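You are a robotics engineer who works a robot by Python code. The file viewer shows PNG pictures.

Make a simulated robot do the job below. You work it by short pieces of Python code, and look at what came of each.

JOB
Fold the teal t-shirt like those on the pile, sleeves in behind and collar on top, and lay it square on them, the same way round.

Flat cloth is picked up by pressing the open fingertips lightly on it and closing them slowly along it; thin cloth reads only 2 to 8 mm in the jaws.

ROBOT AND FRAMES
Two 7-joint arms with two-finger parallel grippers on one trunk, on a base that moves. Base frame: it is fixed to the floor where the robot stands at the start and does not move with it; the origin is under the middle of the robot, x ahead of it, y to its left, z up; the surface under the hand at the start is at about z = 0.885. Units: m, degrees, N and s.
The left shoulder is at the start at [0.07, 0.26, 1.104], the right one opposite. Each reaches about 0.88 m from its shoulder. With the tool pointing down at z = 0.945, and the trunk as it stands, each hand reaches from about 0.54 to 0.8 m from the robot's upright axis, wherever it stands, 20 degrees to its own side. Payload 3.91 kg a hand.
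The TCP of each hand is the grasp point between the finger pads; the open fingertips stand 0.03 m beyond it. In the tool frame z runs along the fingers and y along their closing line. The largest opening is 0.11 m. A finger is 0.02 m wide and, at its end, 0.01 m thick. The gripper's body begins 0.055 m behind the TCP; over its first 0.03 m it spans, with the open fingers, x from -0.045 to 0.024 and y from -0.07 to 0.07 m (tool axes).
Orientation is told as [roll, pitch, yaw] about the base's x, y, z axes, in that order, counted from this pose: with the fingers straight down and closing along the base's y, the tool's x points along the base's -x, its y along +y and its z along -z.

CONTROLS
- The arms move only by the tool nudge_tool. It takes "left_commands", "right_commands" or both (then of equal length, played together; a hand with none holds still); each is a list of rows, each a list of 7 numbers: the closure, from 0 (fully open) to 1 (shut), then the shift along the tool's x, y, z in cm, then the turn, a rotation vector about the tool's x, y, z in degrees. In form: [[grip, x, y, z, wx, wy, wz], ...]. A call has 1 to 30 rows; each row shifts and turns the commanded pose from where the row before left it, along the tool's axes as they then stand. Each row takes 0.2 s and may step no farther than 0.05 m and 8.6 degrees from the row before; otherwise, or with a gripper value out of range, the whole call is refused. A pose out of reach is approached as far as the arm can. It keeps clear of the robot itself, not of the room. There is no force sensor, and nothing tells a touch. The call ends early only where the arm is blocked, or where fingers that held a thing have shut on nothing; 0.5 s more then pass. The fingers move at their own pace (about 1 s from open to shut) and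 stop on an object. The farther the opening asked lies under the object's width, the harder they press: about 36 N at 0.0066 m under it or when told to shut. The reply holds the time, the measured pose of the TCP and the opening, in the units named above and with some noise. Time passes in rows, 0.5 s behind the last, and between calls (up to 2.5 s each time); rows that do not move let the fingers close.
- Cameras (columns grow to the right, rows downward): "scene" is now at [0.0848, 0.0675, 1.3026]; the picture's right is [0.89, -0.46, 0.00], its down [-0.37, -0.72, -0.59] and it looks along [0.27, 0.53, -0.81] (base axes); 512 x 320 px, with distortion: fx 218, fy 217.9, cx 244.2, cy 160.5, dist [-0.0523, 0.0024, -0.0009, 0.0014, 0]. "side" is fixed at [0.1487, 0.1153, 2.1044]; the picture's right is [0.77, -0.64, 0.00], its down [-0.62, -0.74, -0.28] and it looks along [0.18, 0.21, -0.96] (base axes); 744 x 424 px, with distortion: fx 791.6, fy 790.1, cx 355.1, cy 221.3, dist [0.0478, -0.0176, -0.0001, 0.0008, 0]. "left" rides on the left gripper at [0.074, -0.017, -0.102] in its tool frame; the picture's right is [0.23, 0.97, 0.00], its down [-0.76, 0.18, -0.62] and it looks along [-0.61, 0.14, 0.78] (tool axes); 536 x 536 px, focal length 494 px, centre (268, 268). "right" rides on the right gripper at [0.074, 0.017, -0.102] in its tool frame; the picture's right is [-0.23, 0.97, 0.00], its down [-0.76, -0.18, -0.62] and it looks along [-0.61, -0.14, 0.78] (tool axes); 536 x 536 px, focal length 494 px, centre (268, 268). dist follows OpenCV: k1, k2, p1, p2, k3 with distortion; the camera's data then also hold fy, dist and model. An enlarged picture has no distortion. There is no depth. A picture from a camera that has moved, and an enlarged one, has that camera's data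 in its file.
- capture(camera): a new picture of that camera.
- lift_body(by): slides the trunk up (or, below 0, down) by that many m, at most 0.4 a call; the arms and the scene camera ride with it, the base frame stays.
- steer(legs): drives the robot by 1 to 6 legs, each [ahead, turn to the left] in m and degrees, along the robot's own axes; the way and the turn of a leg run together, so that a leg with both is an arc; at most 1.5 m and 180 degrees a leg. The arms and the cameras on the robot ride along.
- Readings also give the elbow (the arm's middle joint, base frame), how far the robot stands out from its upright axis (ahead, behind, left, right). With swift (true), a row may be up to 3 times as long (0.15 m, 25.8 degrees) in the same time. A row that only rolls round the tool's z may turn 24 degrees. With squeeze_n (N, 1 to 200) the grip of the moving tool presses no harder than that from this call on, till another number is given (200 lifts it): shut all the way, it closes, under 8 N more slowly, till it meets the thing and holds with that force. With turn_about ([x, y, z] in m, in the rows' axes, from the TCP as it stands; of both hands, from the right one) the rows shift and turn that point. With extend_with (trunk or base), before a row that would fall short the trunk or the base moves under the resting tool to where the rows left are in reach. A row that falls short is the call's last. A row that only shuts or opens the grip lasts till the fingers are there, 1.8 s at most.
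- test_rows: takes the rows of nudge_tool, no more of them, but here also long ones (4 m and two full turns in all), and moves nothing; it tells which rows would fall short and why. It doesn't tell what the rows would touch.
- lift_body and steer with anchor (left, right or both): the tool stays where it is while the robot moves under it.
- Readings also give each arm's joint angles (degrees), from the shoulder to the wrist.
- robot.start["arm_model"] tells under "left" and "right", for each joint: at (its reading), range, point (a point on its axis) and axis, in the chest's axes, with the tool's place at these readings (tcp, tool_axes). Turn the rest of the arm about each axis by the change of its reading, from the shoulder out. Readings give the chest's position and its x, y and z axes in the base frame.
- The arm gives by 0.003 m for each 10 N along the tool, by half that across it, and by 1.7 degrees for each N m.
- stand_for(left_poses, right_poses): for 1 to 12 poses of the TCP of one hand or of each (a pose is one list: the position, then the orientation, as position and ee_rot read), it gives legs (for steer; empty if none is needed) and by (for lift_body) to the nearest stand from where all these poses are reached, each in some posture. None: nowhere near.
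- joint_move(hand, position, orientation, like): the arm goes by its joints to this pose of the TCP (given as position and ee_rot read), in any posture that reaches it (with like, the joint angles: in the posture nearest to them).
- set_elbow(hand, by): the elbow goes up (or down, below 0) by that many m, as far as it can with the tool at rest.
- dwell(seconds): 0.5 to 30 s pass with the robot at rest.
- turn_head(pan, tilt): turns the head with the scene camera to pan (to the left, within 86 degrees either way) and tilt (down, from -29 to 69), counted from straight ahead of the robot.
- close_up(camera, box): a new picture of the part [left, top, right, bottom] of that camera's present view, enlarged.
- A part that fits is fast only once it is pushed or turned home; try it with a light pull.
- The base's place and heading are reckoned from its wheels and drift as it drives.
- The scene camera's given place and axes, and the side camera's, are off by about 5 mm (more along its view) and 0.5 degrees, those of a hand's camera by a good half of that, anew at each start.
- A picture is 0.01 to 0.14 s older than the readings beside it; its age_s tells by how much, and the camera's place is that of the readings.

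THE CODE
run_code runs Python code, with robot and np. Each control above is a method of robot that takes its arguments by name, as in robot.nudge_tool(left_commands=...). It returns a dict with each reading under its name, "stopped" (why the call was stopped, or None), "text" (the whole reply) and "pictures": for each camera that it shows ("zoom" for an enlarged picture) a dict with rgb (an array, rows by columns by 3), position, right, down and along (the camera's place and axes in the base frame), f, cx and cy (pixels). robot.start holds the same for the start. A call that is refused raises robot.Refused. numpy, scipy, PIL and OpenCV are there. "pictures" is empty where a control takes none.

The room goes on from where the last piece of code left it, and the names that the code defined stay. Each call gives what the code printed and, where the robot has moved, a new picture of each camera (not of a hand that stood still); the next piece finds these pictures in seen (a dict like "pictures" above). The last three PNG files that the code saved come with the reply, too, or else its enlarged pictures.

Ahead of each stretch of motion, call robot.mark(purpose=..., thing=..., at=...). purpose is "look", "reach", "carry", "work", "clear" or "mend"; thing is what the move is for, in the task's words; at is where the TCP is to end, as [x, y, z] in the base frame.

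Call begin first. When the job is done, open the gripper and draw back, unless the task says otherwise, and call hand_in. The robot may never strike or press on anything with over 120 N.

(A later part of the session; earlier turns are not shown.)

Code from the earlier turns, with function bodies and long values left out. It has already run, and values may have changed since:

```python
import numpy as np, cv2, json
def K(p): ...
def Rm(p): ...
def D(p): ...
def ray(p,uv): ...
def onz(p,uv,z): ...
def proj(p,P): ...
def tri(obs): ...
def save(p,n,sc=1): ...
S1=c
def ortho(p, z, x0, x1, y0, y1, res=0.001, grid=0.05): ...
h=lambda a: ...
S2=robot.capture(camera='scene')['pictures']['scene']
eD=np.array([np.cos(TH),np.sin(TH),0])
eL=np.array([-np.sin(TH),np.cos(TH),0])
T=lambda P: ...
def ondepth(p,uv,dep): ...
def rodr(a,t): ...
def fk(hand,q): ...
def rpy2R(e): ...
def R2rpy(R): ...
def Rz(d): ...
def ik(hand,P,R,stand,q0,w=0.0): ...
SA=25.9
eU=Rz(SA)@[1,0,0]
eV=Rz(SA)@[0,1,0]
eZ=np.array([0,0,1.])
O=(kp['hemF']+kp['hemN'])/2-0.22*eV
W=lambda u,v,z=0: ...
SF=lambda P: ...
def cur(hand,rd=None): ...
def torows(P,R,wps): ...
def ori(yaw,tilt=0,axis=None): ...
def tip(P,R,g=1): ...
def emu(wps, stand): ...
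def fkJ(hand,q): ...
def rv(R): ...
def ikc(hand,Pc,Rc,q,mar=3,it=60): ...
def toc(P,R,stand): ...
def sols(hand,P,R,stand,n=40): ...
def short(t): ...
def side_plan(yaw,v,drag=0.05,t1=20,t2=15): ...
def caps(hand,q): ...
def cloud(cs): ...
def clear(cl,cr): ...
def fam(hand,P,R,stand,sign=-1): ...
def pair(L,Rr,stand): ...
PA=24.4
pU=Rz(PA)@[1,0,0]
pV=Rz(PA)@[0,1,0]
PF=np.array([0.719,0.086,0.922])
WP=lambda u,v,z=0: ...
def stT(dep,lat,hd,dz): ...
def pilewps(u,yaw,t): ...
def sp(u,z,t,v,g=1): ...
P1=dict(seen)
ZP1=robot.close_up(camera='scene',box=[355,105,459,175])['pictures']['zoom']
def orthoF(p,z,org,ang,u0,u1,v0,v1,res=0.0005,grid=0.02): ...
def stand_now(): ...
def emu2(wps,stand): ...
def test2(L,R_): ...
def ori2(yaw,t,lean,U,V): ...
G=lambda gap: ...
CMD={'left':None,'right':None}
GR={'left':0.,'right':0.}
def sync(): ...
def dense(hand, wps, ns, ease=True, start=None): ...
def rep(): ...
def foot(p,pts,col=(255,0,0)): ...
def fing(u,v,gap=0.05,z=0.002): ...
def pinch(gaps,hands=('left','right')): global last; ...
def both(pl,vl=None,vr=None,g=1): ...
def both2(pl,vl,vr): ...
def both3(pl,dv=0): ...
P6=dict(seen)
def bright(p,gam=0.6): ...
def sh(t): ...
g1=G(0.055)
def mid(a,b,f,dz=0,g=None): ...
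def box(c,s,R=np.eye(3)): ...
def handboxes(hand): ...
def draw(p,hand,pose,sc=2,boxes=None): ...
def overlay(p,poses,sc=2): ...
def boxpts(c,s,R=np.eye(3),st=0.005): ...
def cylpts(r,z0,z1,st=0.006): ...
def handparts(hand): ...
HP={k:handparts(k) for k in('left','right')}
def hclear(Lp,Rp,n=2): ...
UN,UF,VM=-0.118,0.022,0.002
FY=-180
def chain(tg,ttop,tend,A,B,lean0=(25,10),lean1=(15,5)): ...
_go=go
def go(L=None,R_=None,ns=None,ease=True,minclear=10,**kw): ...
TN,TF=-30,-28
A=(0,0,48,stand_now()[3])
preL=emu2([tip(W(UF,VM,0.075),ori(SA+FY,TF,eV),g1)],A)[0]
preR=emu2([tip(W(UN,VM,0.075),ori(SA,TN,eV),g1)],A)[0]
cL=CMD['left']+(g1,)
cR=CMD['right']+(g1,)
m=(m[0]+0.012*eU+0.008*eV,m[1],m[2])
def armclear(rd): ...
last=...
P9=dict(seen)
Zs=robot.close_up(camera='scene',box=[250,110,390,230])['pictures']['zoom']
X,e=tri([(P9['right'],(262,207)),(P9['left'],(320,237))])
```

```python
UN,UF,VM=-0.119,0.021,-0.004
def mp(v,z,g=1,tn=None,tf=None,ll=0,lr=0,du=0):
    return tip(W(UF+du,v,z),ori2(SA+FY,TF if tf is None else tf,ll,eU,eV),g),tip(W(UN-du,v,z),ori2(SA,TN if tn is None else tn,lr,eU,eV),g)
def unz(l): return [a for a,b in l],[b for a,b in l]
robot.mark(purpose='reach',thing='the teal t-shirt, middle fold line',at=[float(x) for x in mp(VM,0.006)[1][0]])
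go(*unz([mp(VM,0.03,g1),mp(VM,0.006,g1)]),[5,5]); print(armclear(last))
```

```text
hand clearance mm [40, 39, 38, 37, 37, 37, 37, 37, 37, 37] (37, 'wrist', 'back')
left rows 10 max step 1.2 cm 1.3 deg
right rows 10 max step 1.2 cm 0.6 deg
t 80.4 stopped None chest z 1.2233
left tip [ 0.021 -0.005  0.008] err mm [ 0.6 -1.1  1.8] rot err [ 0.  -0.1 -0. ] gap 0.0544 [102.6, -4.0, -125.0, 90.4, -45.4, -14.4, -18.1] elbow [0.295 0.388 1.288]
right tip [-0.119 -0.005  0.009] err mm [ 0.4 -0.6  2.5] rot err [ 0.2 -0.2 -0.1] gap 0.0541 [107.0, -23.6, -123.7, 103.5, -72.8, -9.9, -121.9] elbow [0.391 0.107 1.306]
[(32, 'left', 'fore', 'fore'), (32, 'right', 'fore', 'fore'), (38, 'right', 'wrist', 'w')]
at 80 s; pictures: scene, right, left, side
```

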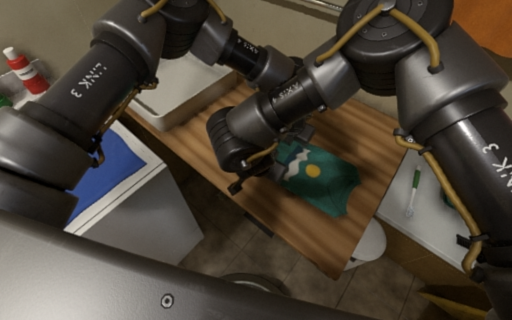

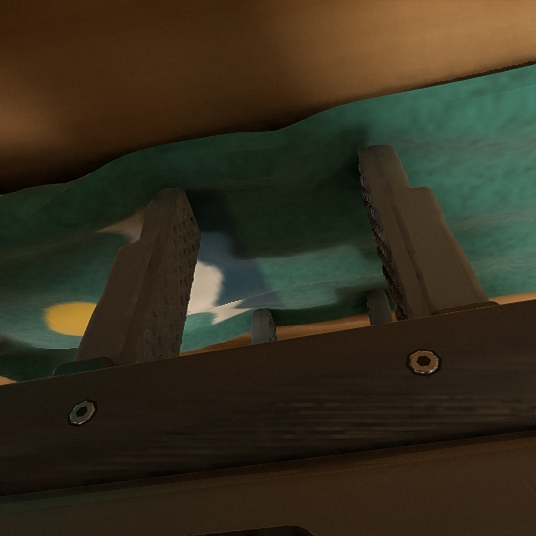

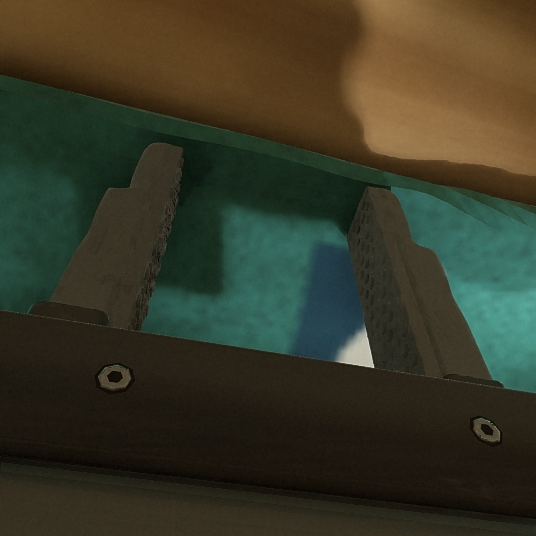

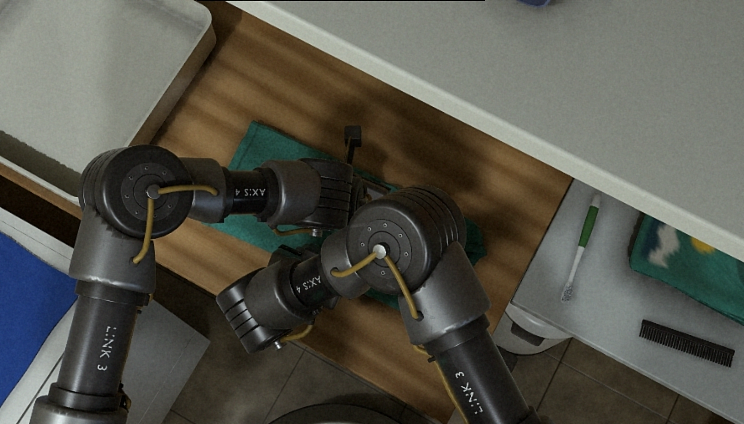

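```python
robot.mark(purpose='work',thing='the teal t-shirt, pinch the middle fold line',at=[float(x) for x in CMD['right'][0]])
pinch([0.048,0.042,0.036,0.030,0.024,0.018])
z=robot.close_up(camera='right',box=[130,40,410,320])['pictures']['zoom']; save(bright(z),'a.png',2)
z=robot.close_up(camera='left',box=[130,40,410,320])['pictures']['zoom']; save(bright(z),'b.png',2)
```

```text
t 85.5 stopped None chest z 1.2233
left tip [ 0.021 -0.005  0.008] err mm [ 0.1 -1.3  1.9] rot err [ 0.2 -0.1 -0.2] gap 0.0068 [102.5, -3.8, -124.9, 90.5, -45.5, -14.7, -18.3] elbow [0.295 0.388 1.288]
right tip [-0.119 -0.006  0.009] err mm [ 0.8 -1.4  2.5] rot err [ 0.3 -0.3 -0.1] gap 0.0068 [107.0, -23.6, -123.7, 103.6, -72.9, -10.1, -121.8] elbow [0.391 0.107 1.305]
at 86 s; pictures: scene, right, left, side, a.png, b.png
```

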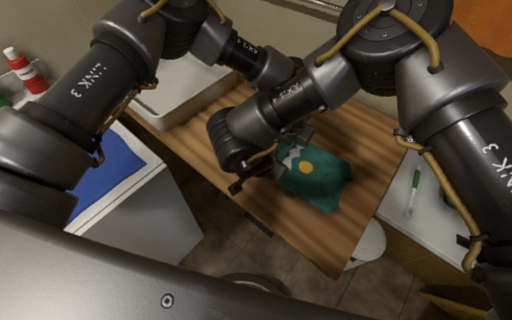

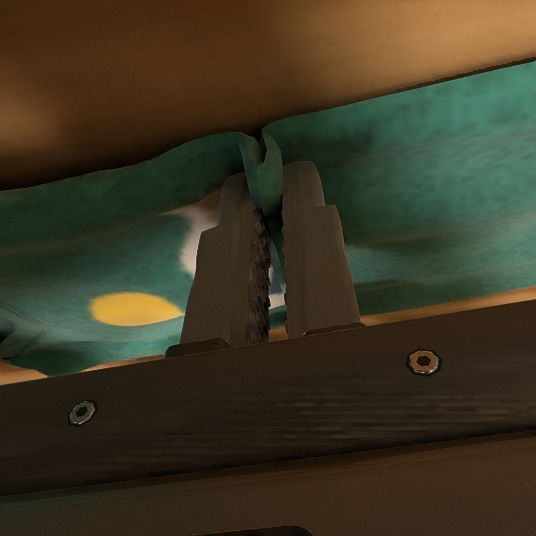

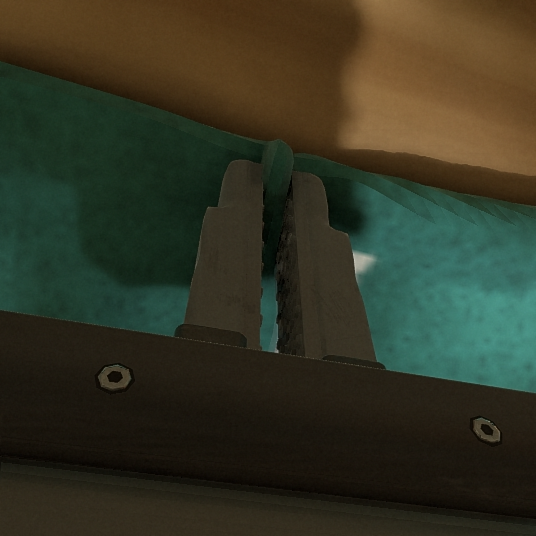

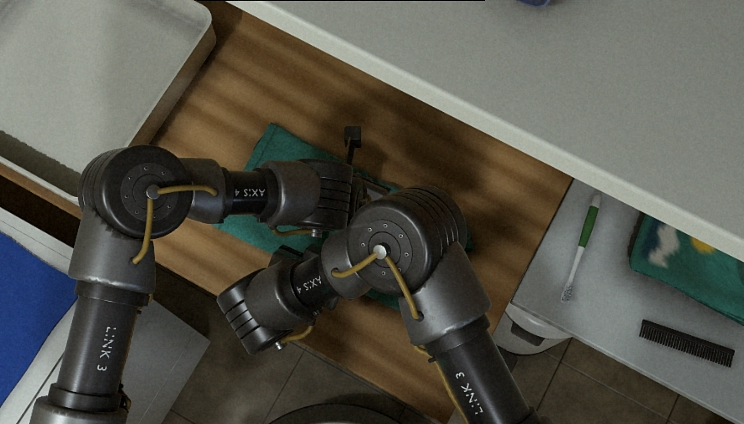

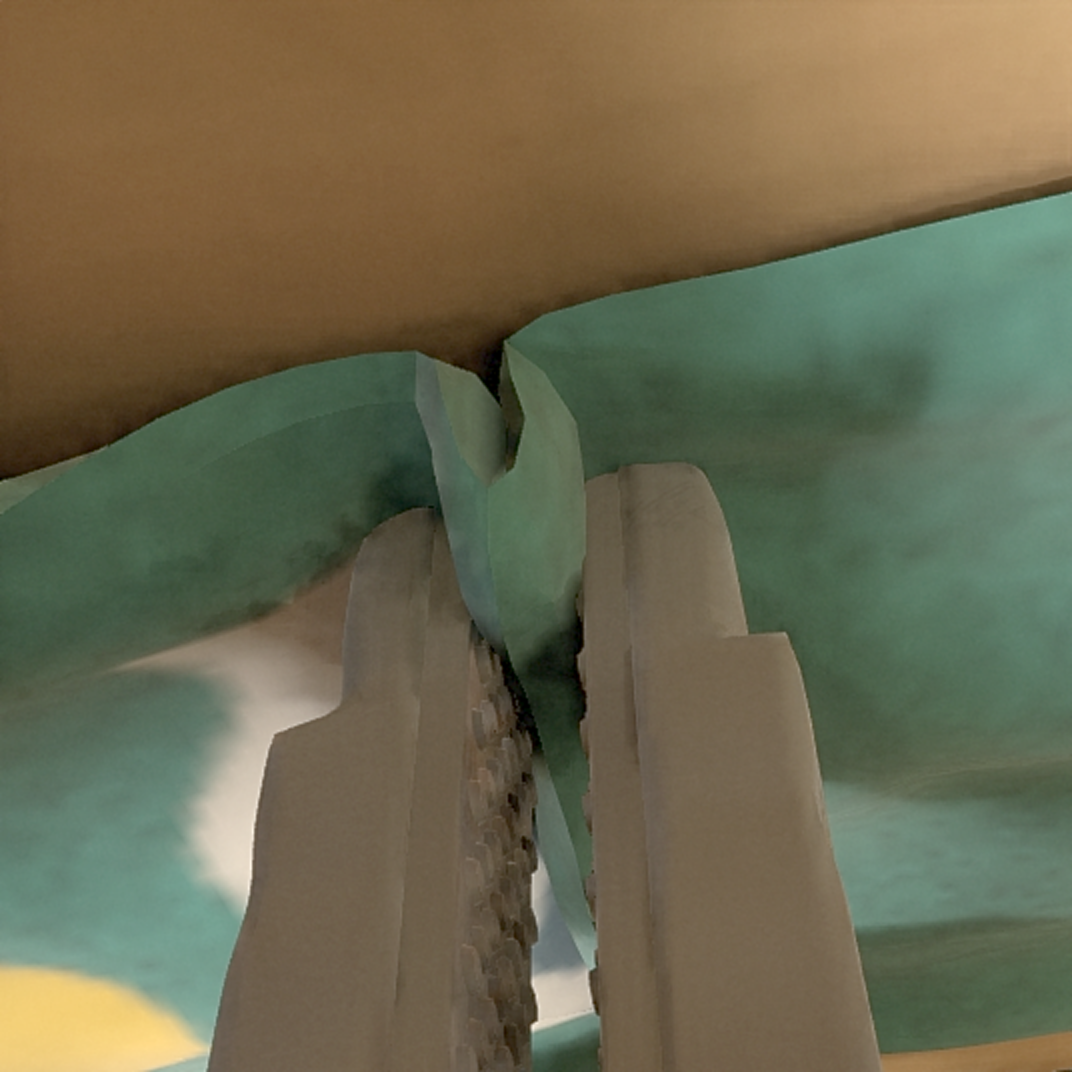

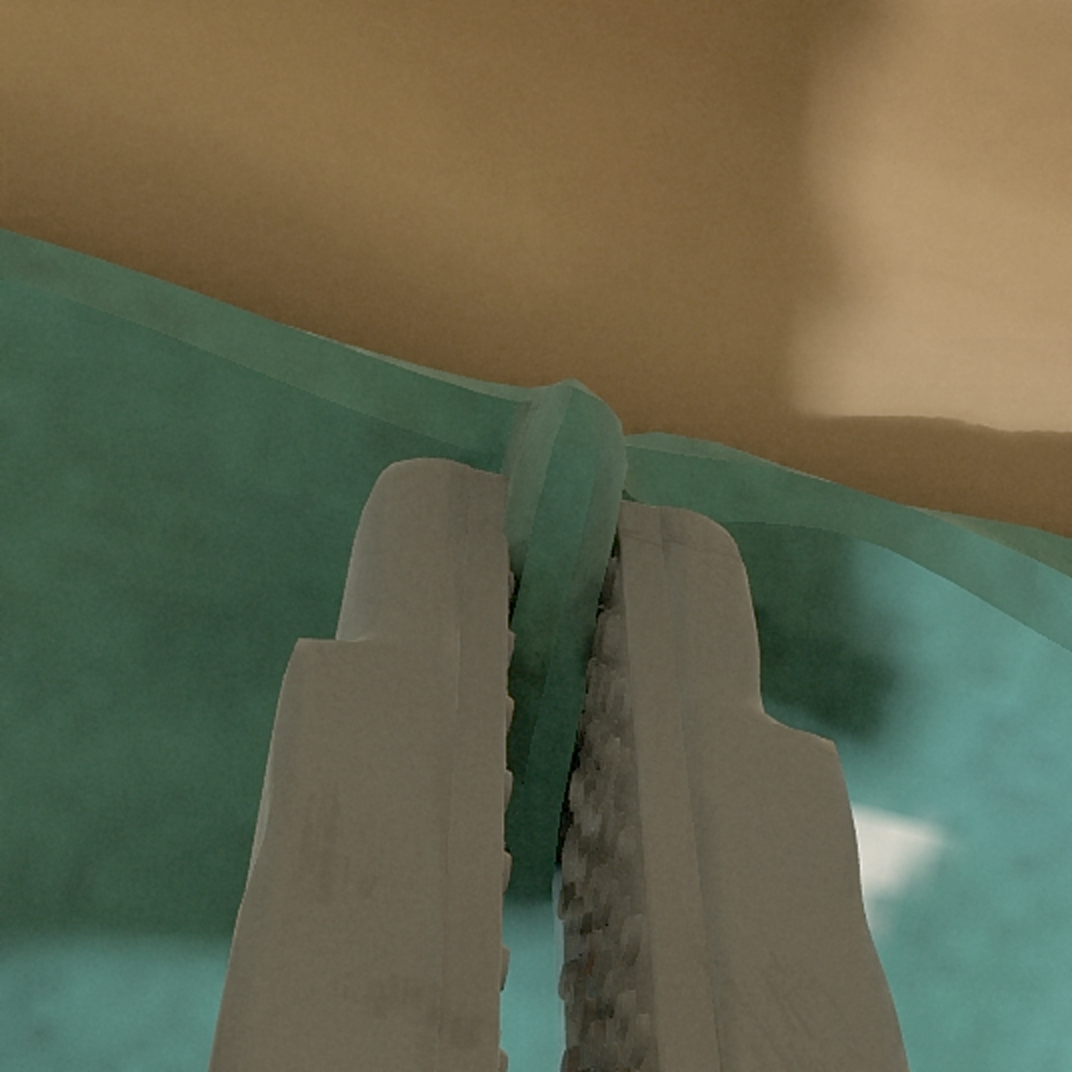

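```python
Lw,Rw=unz([mp(VM-0.005,0.03),mp(VM-0.055,0.13,ll=8,lr=2,du=0.0005),mp(VM-0.09,0.262,tn=-33,tf=-30,ll=15,lr=4,du=0.0005)])
robot.mark(purpose='work',thing='the teal t-shirt, fold it in half',at=[float(x) for x in Rw[-1][0]])
go(Lw,Rw,[4,8,9]); print(armclear(last))
Zs=robot.close_up(camera='scene',box=[200,20,420,200])['pictures']['zoom']; save(bright(Zs,0.7),'a.png',2)
```

```text
hand clearance mm [37, 37, 37, 37, 37, 37, 37, 37, 37, 37, 37, 37, 37, 36, 36, 36, 36, 36, 36, 36, 36] (36, 'wrist', 'back')
left rows 21 max step 2.4 cm 1.5 deg
right rows 21 max step 2.4 cm 0.6 deg
t 90.2 stopped None chest z 1.2224
left tip [ 0.021 -0.095  0.262] err mm [-0.  -1.4 -0.1] rot err [ 0.3 -0.1 -0.2] gap 0.0068 [123.4, -0.5, -104.0, 91.2, -52.1, 7.3, -8.4] elbow [0.242 0.381 1.424]
right tip [-0.119 -0.096  0.262] err mm [ 1.  -1.4  0.1] rot err [0.1 0.1 0.2] gap 0.0068 [147.6, -6.6, -110.0, 124.4, -68.1, 19.5, -127.0] elbow [ 0.334 -0.038  1.531]
[(36, 'left', 'w', 'w'), (36, 'right', 'w', 'w'), (37, 'right', 'back', 'w')]
at 91 s; pictures: scene, right, left, side, a.png
```

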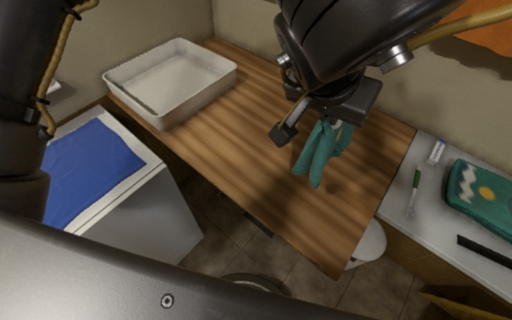

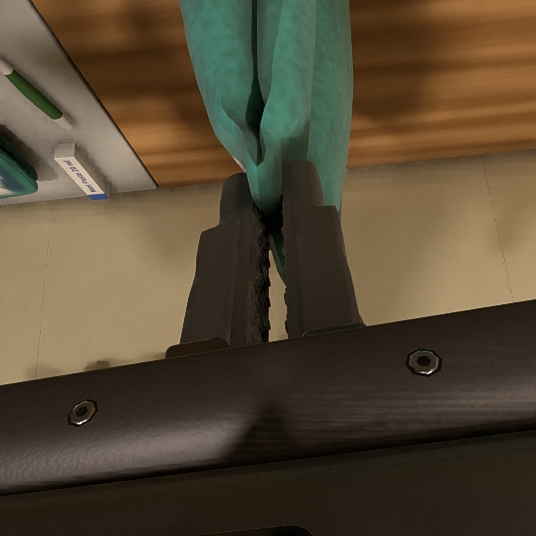

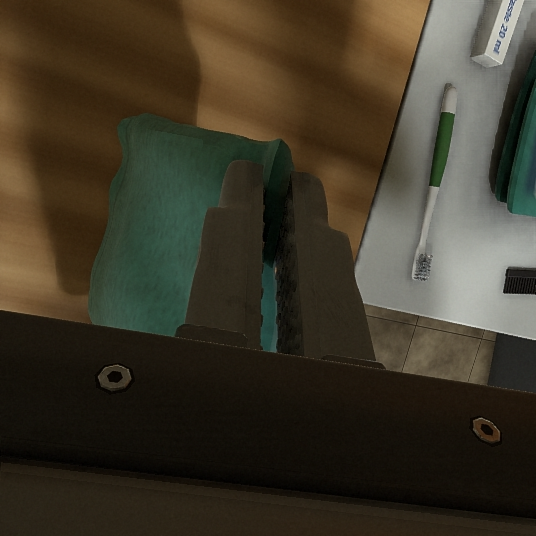

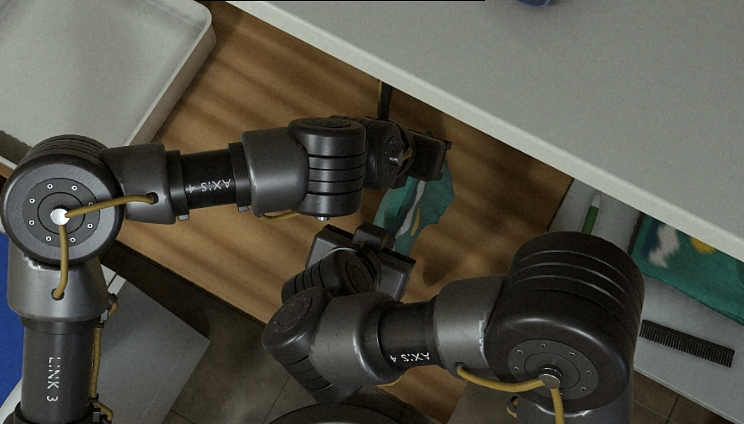

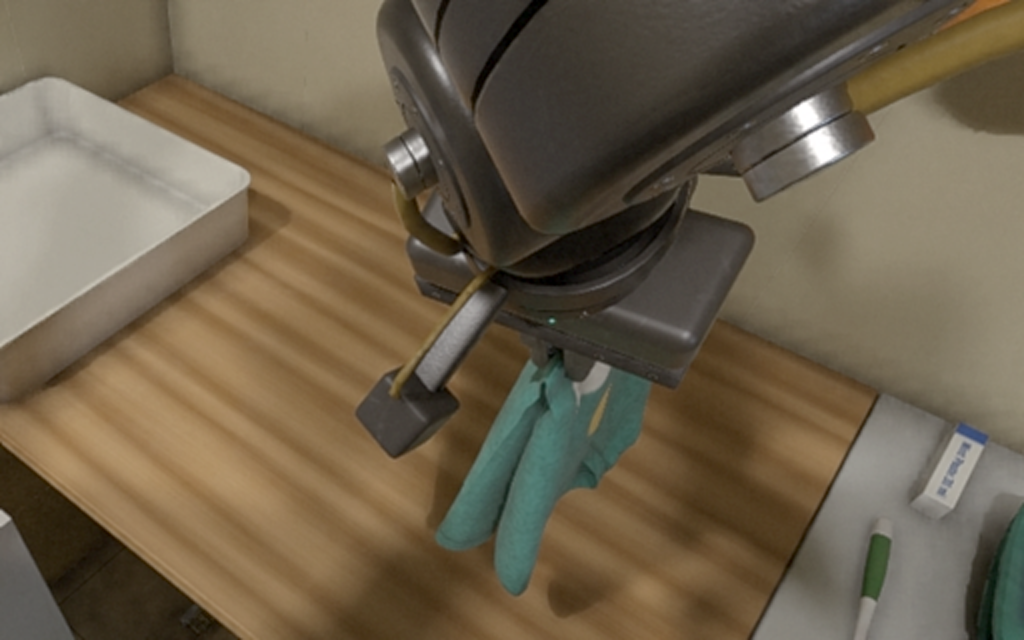

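```python
P10=dict(seen)
def onu(p,uv,u):
    d=ray(p,uv);o=np.array(p['position']);return o+d*(u-(o-O)@eU)/(d@eU)
print('shoulder corner',SF(onu(Zs,h((515,595)),-0.14)),'hem corner',SF(onu(Zs,h((445,548)),-0.14)))
B=stT(0.07,-0.26,22,stand_now()[3]); print(B)
ims=[]
for p in (P1['scene'],P6['right'],P10['scene']):
    im=ortho(p,0.0,-0.3,0.7,-0.8,0.3,0.002,0.1)
    for c in ((0,0),B[:2]): cv2.circle(im,(int((0.3-c[1])/0.002),int((0.7-c[0])/0.002)),140,(255,0,0),1)
    ims.append(im)
save(np.hstack(ims),'a.png')
```

```text
shoulder corner [-0.14  -0.129  0.069] hem corner [-0.14  -0.071  0.077]
(np.float64(0.15776560757383665), np.float64(-0.21819718849439415), 22, 0.11870000000000003)
at 91 s; pictures: a.png
```

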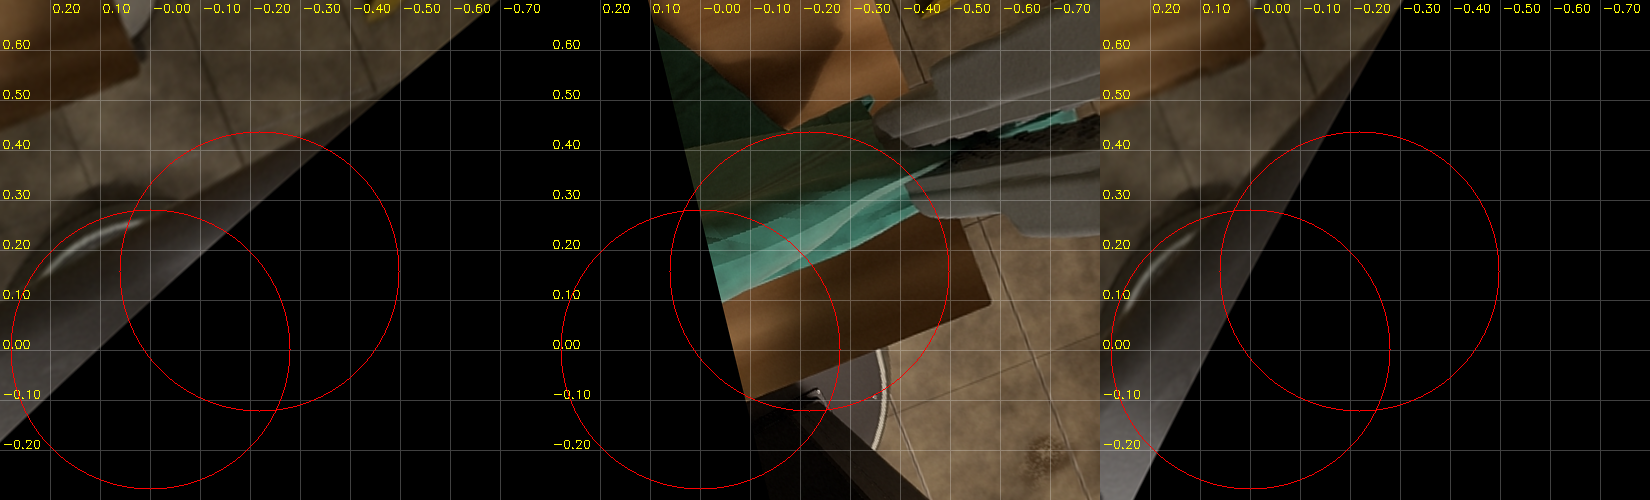

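```python
x,y,hd=last['robot x, y, heading']; st=stand_now()
dirn=np.degrees(np.arctan2(B[1]-st[1],B[0]-st[0])); dist=np.hypot(B[1]-st[1],B[0]-st[0]); print(dirn,dist)
robot.mark(purpose='carry',thing='the folded teal t-shirt to the pile',at=[float(v) for v in WP(-0.066,-0.005,0.05)])
last=robot.steer(legs=[[0,float(dirn-st[2])]]); sync(); rep(); print(stand_now())
```

```text
-54.09407402945273 0.2690151885803167
t 96.2 stopped None chest z 1.2224
left tip [-0.551 -0.774  0.262] err mm [0. 0. 0.] rot err [0. 0. 0.] gap 0.0065 [123.4, -0.5, -103.9, 91.1, -52.2, 7.4, -8.4] elbow [ 0.327 -0.31   1.424]
right tip [-0.524 -0.636  0.262] err mm [0. 0. 0.] rot err [0. 0. 0.] gap 0.0065 [147.6, -6.7, -110.0, 124.1, -68.2, 19.8, -126.9] elbow [-0.101 -0.32   1.531]
(0.0001, -0.0003, np.float64(-52.934139794529955), 0.11870000000000003)
at 97 s; pictures: scene, right, left, side
```

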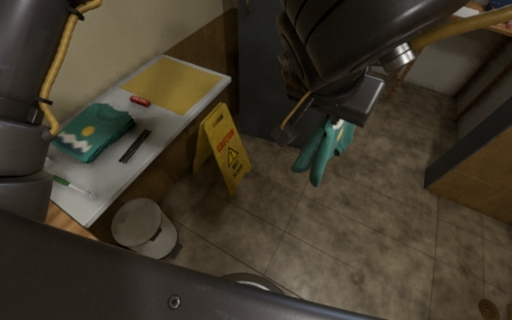

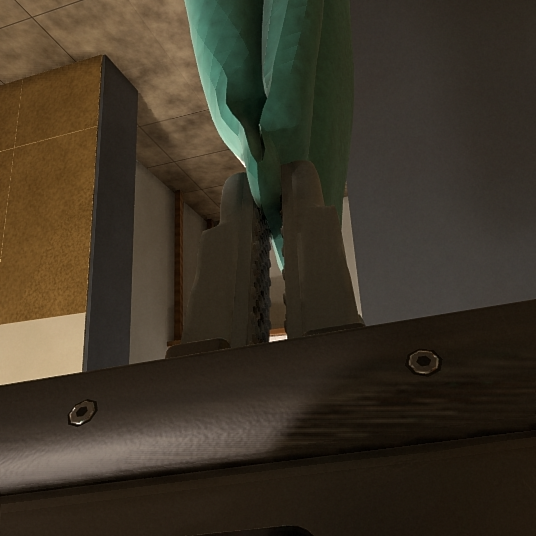

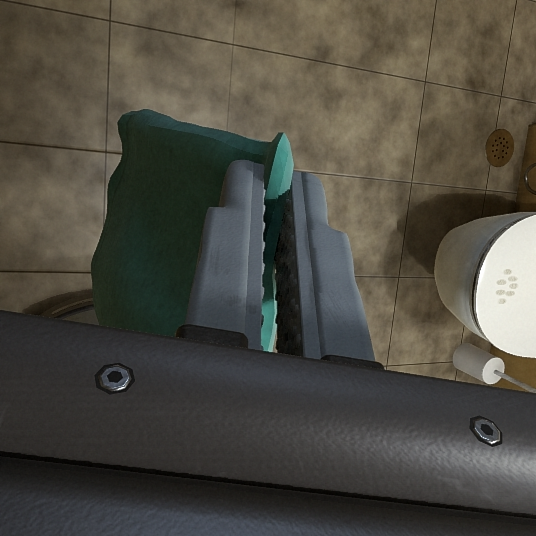

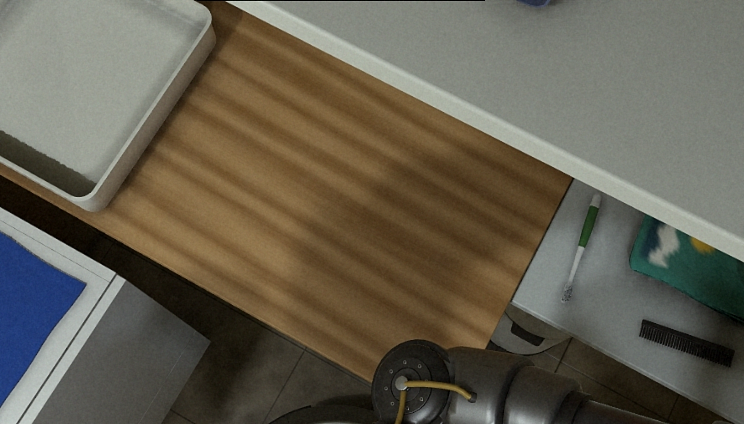

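```python
last=robot.steer(legs=[[0.269,0],[0,75.5]]); sync(); rep(); print(stand_now(),T(np.array(last['chest position'])))
```

```text
t 102.9 stopped None chest z 1.2224
left tip [ 0.068 -0.619  0.262] err mm [0. 0. 0.] rot err [0. 0. 0.] gap 0.0065 [123.3, -0.6, -103.8, 91.0, -52.3, 7.3, -8.3] elbow [ 0.462 -0.025  1.424]
right tip [-0.059 -0.558  0.263] err mm [0. 0. 0.] rot err [0. 0. 0.] gap 0.0065 [147.5, -6.5, -110.0, 124.2, -68.2, 19.8, -127.1] elbow [ 0.365 -0.442  1.531]
(0.1685, -0.2176, np.float64(22.654681005701658), 0.11870000000000003) [ 0.08  -0.263  1.222]
at 103 s; pictures: scene, right, left, side
```

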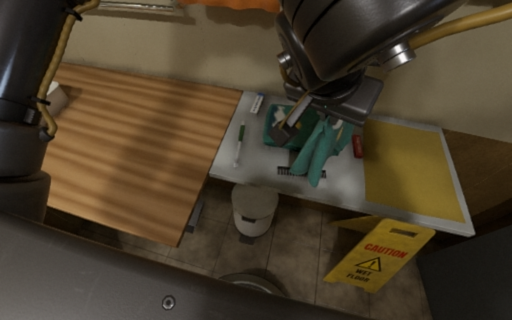

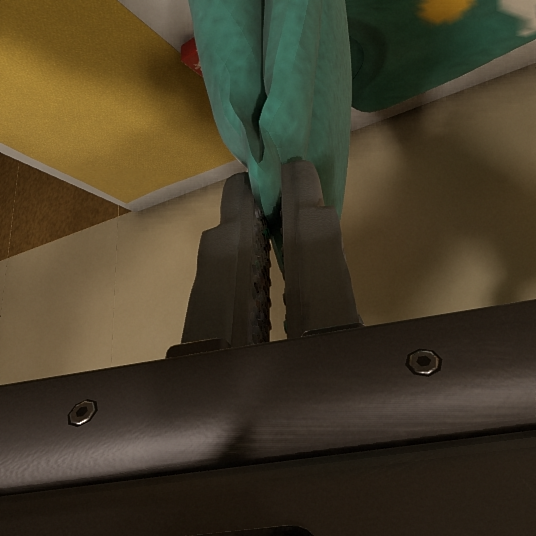

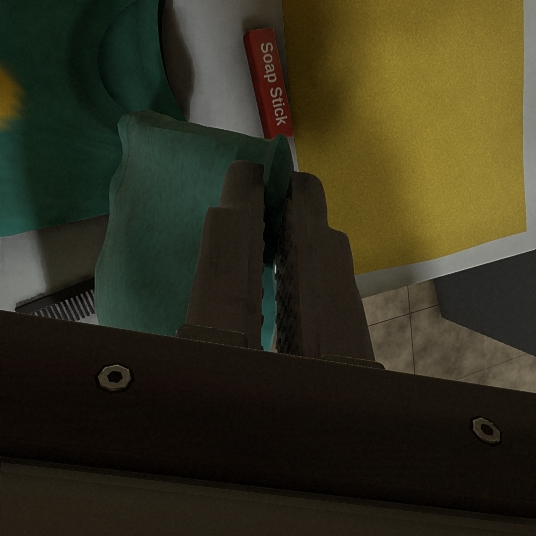

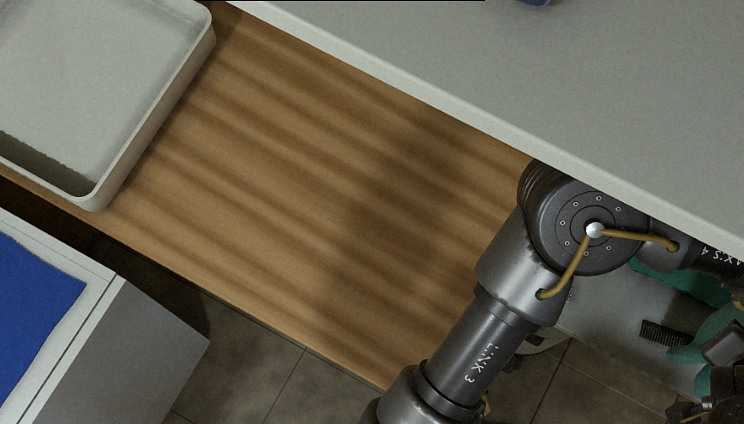

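```python
P11=dict(seen)
Zp=robot.close_up(camera='scene',box=[230,80,390,190])['pictures']['zoom']
Zt=robot.close_up(camera='scene',box=[170,0,298,50])['pictures']['zoom']
def br(im,g=0.6): return (255*(im/255.)**g).astype(np.uint8)
save(br(np.hstack([orthoF(p,0.922,PF,PA,-0.16,0.14,-0.28,0.04,0.0006,0.02) for p in (Zp,P11['left'],P11['right'])])),'a.png')
save(bright(Zt,0.7),'b.png',2); save(bright(Zp,0.7),'c.png',2)
```

```text
at 104 s; pictures: a.png, b.png, c.png
```

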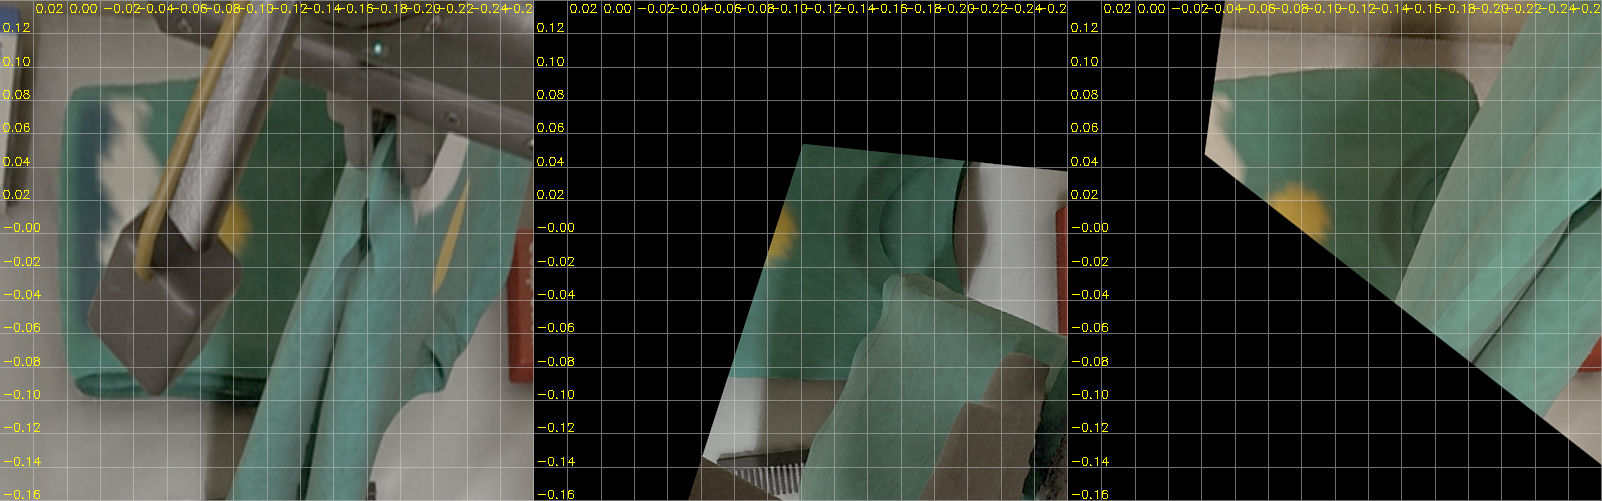

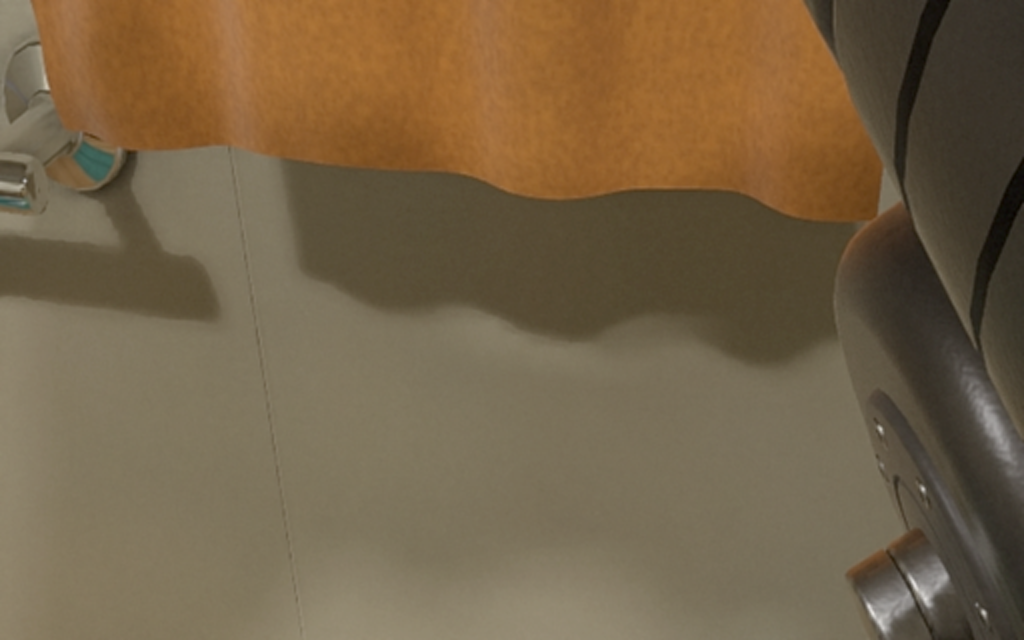

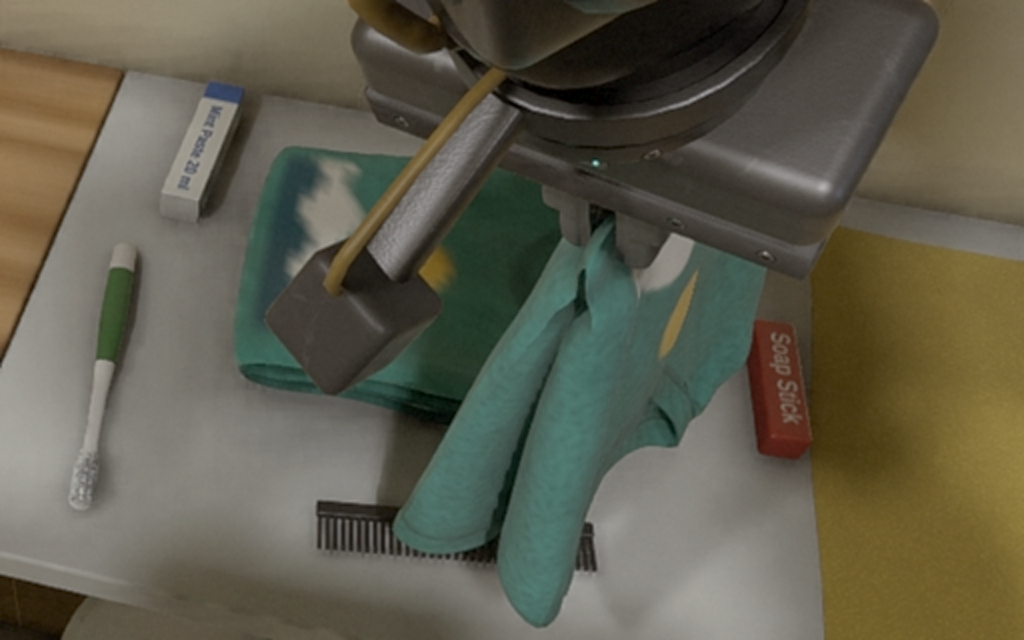

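```python
def ang(p,a,b,z=0.885):
    A_,B_=onz(p,a,z),onz(p,b,z); return round(np.degrees(np.arctan2(*(B_-A_)[[1,0]])),2),T(A_),T(B_)
print('junction now',ang(P11['scene'],(177,246),(243,91)),' before',ang(P1['scene'],(303,250),(336,97)))
print('junction zoom',ang(Zp,h((2,362)),h((125,73))))
print('mat left edge, left cam',ang(P11['left'],(297,165),(283,2)),'scene before',ang(S1,h((757,383)),h((657,274))))
print('mat near edge, left cam',ang(P11['left'],(526,232),(356,273)),'before',ang(S1,h((900,365)),h((757,383))))
print('towel R',[T(x) if i==0 else x for i,x in enumerate(tri([(Zt,h((877,220))),(P1['scene'],(423,24))]))])
print('towel L',[T(x) if i==0 else x for i,x in enumerate(tri([(Zt,h((62,128))),(S2,(262.5,199.5))]))])
for d in (0.72,0.76,0.8): print(d,'pink',T(ondepth(S2,(230+1000/4,90+300/4),d)),T(ondepth(S1,(120+685/4,22/4),d)),'beige',T(ondepth(S1,(120+1005/4,44/4),d)))
im=orthoF(P11['left'],0.922,PF,PA,-0.12,0.06,-0.28,-0.04,0.0003,0.01); save(br(im,0.5),'a.png')
im=orthoF(ZP1,0.922,PF,PA,-0.12,0.06,-0.28,-0.04,0.0003,0.01); save(br(im,0.6),'b.png')
```

```text
junction now (np.float64(21.53), array([ 0.279, -0.054,  0.885]), array([ 0.875, -0.047,  0.885]))  before (np.float64(21.48), array([ 0.279, -0.051,  0.885]), array([ 0.872, -0.044,  0.885]))
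junction zoom (np.float64(21.52), array([ 0.612, -0.052,  0.885]), array([ 0.876, -0.049,  0.885]))
mat left edge, left cam (np.float64(18.6), array([ 0.633, -0.494,  0.885]), array([ 0.764, -0.499,  0.885])) scene before (np.float64(20.83), array([ 0.526, -0.491,  0.885]), array([ 0.85 , -0.491,  0.885]))
mat near edge, left cam (np.float64(110.01), array([ 0.519, -0.76 ,  0.885]), array([ 0.522, -0.542,  0.885])) before (np.float64(110.1), array([ 0.523, -0.749,  0.885]), array([ 0.526, -0.491,  0.885]))
towel R [array([ 0.8  , -0.163,  1.2  ]), [array([-0., -0.]), array([ 0., -0.])]]
towel L [array([0.802, 0.115, 1.199]), [array([-0.2, -0.3]), array([-0.,  0.])]]
0.72 pink [ 0.72  -0.4    1.329] [ 0.72  -0.231  1.331] beige [ 0.72  -0.44   1.324]
0.76 pink [ 0.76  -0.428  1.325] [ 0.76  -0.244  1.331] beige [ 0.76  -0.468  1.324]
0.8 pink [ 0.8   -0.456  1.322] [ 0.8   -0.258  1.331] beige [ 0.8   -0.496  1.323]
at 104 s; pictures: a.png, b.png
```

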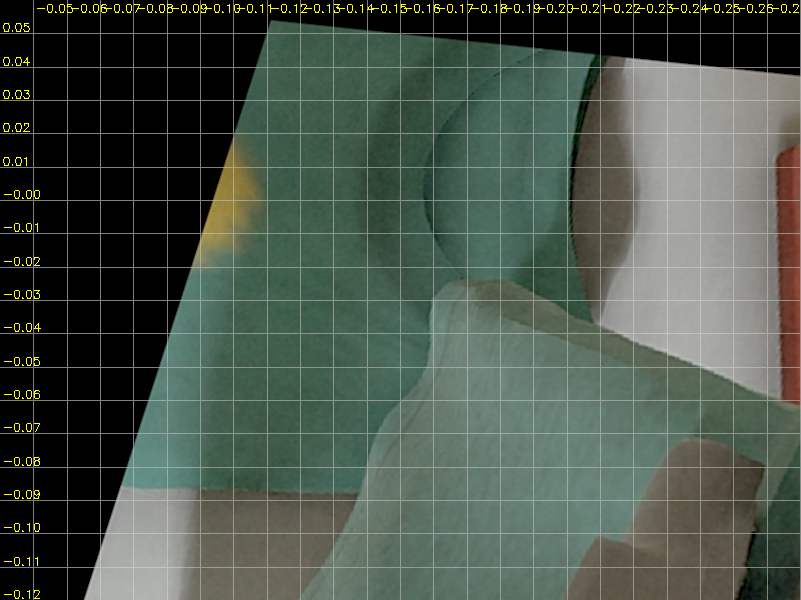

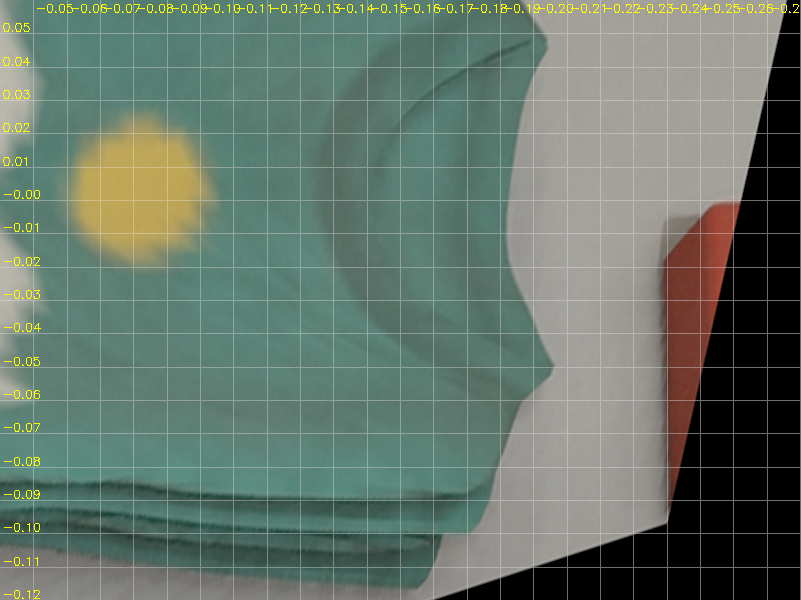

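```python
PFr=lambda P:np.round([(P-PF)@pU,(P-PF)@pV,P[2]],4)
tL=cur('left'); tR=cur('right'); tl=tL[0]+0.03*tL[1][:,2]; tr=tR[0]+0.03*tR[1][:,2]
print('tips',PFr(tl),PFr(tr)); kU=(tl-tr); kU[2]=0; sepn=np.linalg.norm(kU); kU/=sepn; kV=np.cross(eZ,kU); KA=np.degrees(np.arctan2(kU[1],kU[0])); print(KA,sepn)
KO=tr+0.066*kU
KF=lambda P:np.round([(P-KO)@kU,(P-KO)@kV,P[2]-KO[2]],4)
def onk(p,uv,u):
    d=ray(p,uv);o=np.array(p['position']);return o+d*(u-(o-KO)@kU)/(d@kU)
print('far collar tip',KF(onk(Zp,h((677,445)),0.055)),'near shoulder',KF(onk(Zp,h((540,627)),-0.088)),'far shoulder',KF(onk(Zp,h((750,360)),0.088)),'near hem',KF(onk(Zp,h((400,535)),-0.088)),KF(onk(Zp,h((480,548)),-0.088)))
print('far hem corner (left cam)',[KF(onk(P11['left'],(125,115),u)) for u in (0.085,0.09,0.095)])
print('hem mid (left cam)',[KF(onz(P11['left'],uv,KO[2]-0.188)) for uv in((122,118),(112,190),(95,260),(100,320))])
Zq=robot.close_up(camera='side',box=[620,270,744,424])['pictures']['zoom']; save(bright(Zq,0.6),'a.png',2)
print('soap',[PFr(onz(P11['left'],uv,0.903)) for uv in((245,30),(265,138),(293,135))])
```

```text
tips [-0.068 -0.185  1.147] [-0.197 -0.128  1.147]
0.3552491536246161 0.14073032889130582
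far collar tip [ 0.055 -0.048 -0.21 ] near shoulder [-0.088 -0.038 -0.19 ] far shoulder [ 0.088 -0.056 -0.173] near hem [-0.088  0.031 -0.182] [-0.088 -0.002 -0.16 ]
far hem corner (left cam) [array([0.085, 0.044, 0.018]), array([ 0.09 ,  0.041, -0.029]), array([ 0.095,  0.037, -0.077])]
hem mid (left cam) [array([ 0.104,  0.03 , -0.188]), array([ 0.059,  0.029, -0.188]), array([ 0.013,  0.033, -0.188]), array([-0.026,  0.024, -0.188])]
soap [array([ 0.021, -0.283,  0.903]), array([-0.061, -0.282,  0.903]), array([-0.063, -0.307,  0.903])]
at 104 s; pictures: a.png
```

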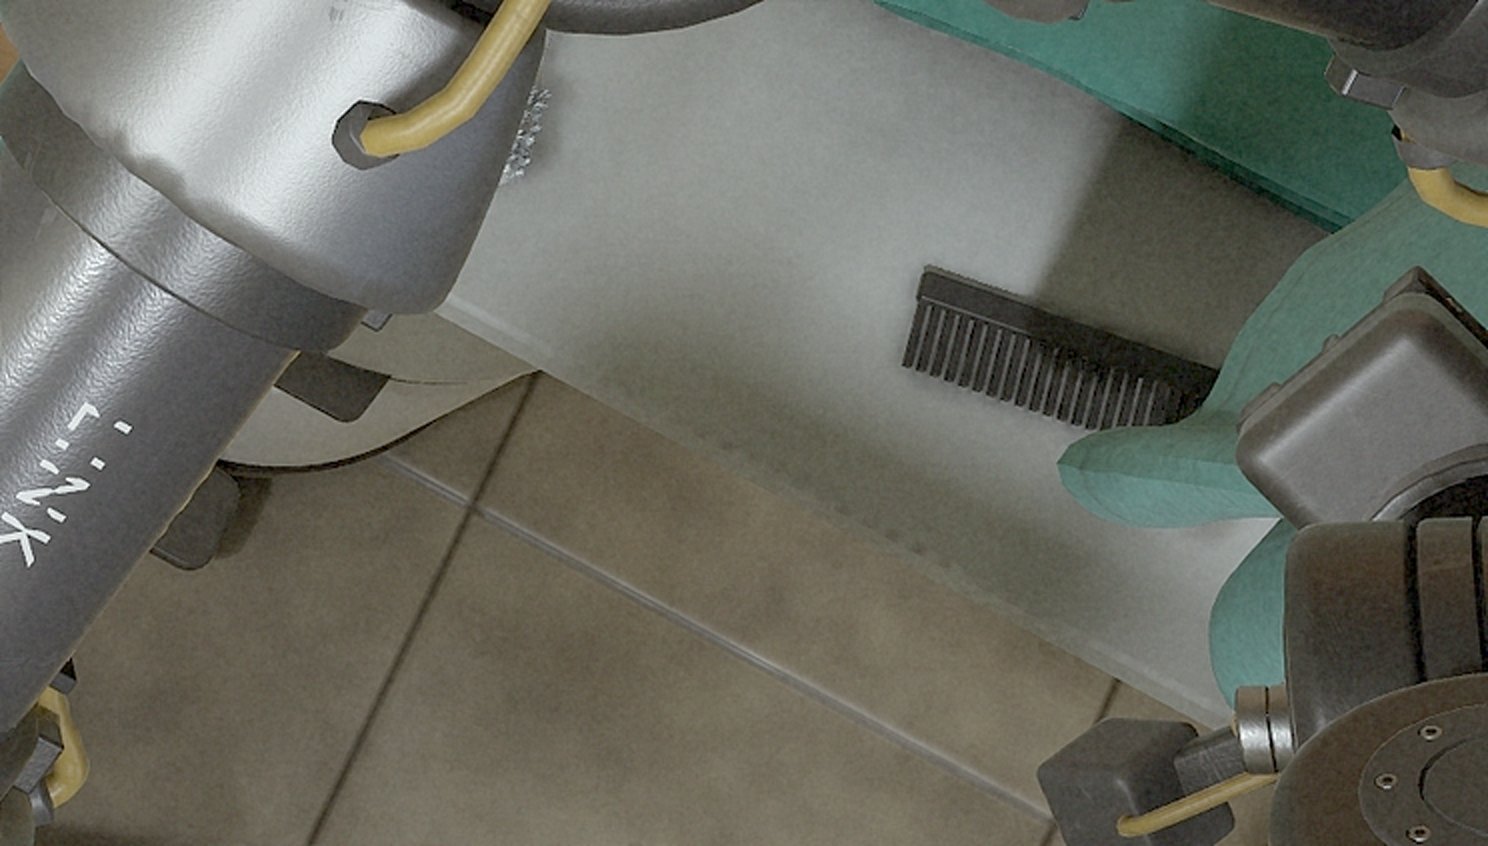

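```python
UC=0.004
def pp(v,z,tn,tf,ll,lr,g=1,du=0):
    return tip(WP(UC+0.0745+du,v,z-0.922),ori2(PA+FY,tf,ll,pU,pV),g),tip(WP(UC-0.0662+du,v,z-0.922),ori2(PA,tn,lr,pU,pV),g)
start=[pp(-0.222,1.145,-37,-35,17,7,du=-0.02),pp(-0.235,1.128,-38,-37,18,8)]
lay=[pp(-0.228,1.104,-38,-37,18,8),pp(-0.185,1.083,-37,-36,18,8),pp(-0.12,1.035,-35,-34,18,8),pp(-0.055,0.974,-33,-31,18,8),pp(-0.019,0.946,-32,-30,18,8)]
out=[pp(0.0,0.99,-32,-30,18,6,du=-0.02)]
print(sh(test2(*unz(start+lay+out))))
def envelope(pose,hand):
    P,R=pose[:2]; pts=np.vstack(list(HP[hand].values()))@R.T+P; Tq=np.c_[pts@eD,pts@eL,pts[:,2]]
    def bd(lo,hi): return np.linalg.norm(np.maximum(0,np.maximum(np.array(lo)-Tq,Tq-np.array(hi))),axis=1).min()
    return [round(x*1000) for x in (0.875-Tq[:,0].max(),bd([0.785,-0.17,1.195],[0.88,0.12,1.47]),bd([0.78,-0.7,1.318],[0.88,-0.24,1.6]))]
print([envelope(a,'left') for a,b in start+lay+out])
robot.mark(purpose='carry',thing='the folded teal t-shirt onto the pile',at=[float(v) for v in lay[-1][1][0]])
go(*unz(start),[12,5]); print(armclear(last))
```

```text
OK
[[89, 137, 7], [68, 145, 21], [68, 139, 45], [71, 95, 66], [75, 30, 113], [79, 50, 157], [79, 78, 189], [100, 39, 185]]
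hand clearance mm [34, 33, 32, 31, 31, 31, 30, 30, 29, 28, 27, 26, 26, 25, 24, 23, 23] (23, 'wrist', 'back')
left rows 17 max step 1.6 cm 3.3 deg
right rows 17 max step 1.8 cm 3.2 deg
t 108.0 stopped None chest z 1.222
left tip [ 0.213 -0.673  0.243] err mm [ 0.3 -0.6 -0.3] rot err [-0.1 -0.3  0. ] gap 0.0065 [114.5, -22.2, -114.8, 45.4, -54.3, 7.6, -5.0] elbow [ 0.461 -0.16   1.351]
right tip [ 0.072 -0.67   0.242] err mm [ 0.6 -0.6 -0.7] rot err [-0.1  0.1 -0.2] gap 0.0065 [144.9, 8.2, -138.3, 121.9, -47.5, -5.9, -172.4] elbow [ 0.395 -0.547  1.518]
[(16, 'left', 'w', 'w'), (16, 'right', 'w', 'w'), (17, 'left', 'fore', 'w')]
at 108 s; pictures: scene, right, left, side
```

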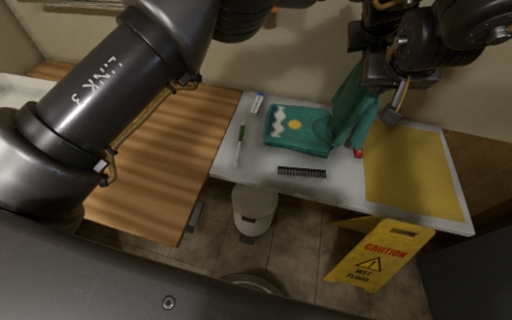

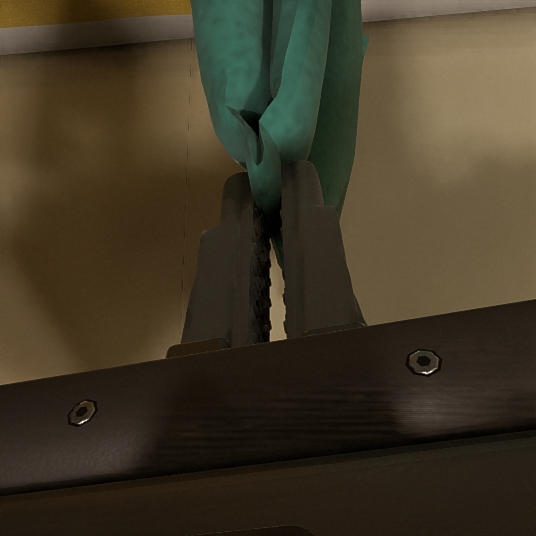

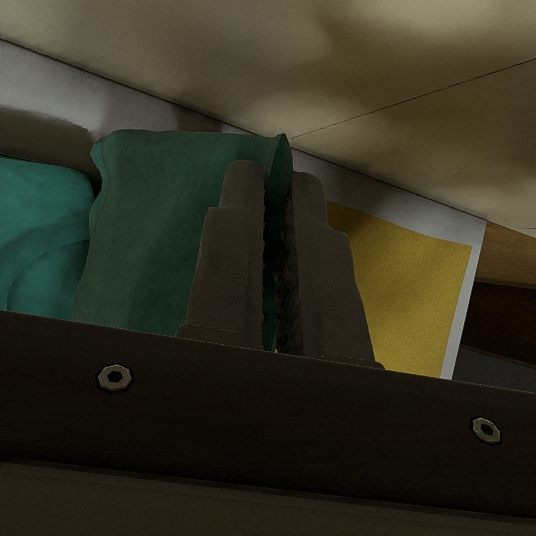

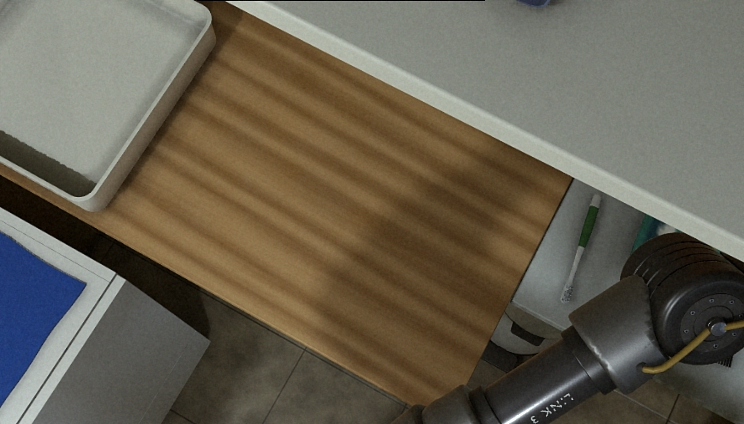

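```python
P12=dict(seen)
Zp=robot.close_up(camera='scene',box=[250,55,410,180])['pictures']['zoom']; save(bright(Zp,0.65),'a.png',2)
save(br(np.hstack([orthoF(p,0.922,PF,PA,-0.14,0.14,-0.28,0.04,0.0005,0.02) for p in (Zp,P12['left'])])),'b.png')
save(bright(P12['left'],0.55),'c.png',2)
```

```text
at 108 s; pictures: a.png, b.png, c.png
```

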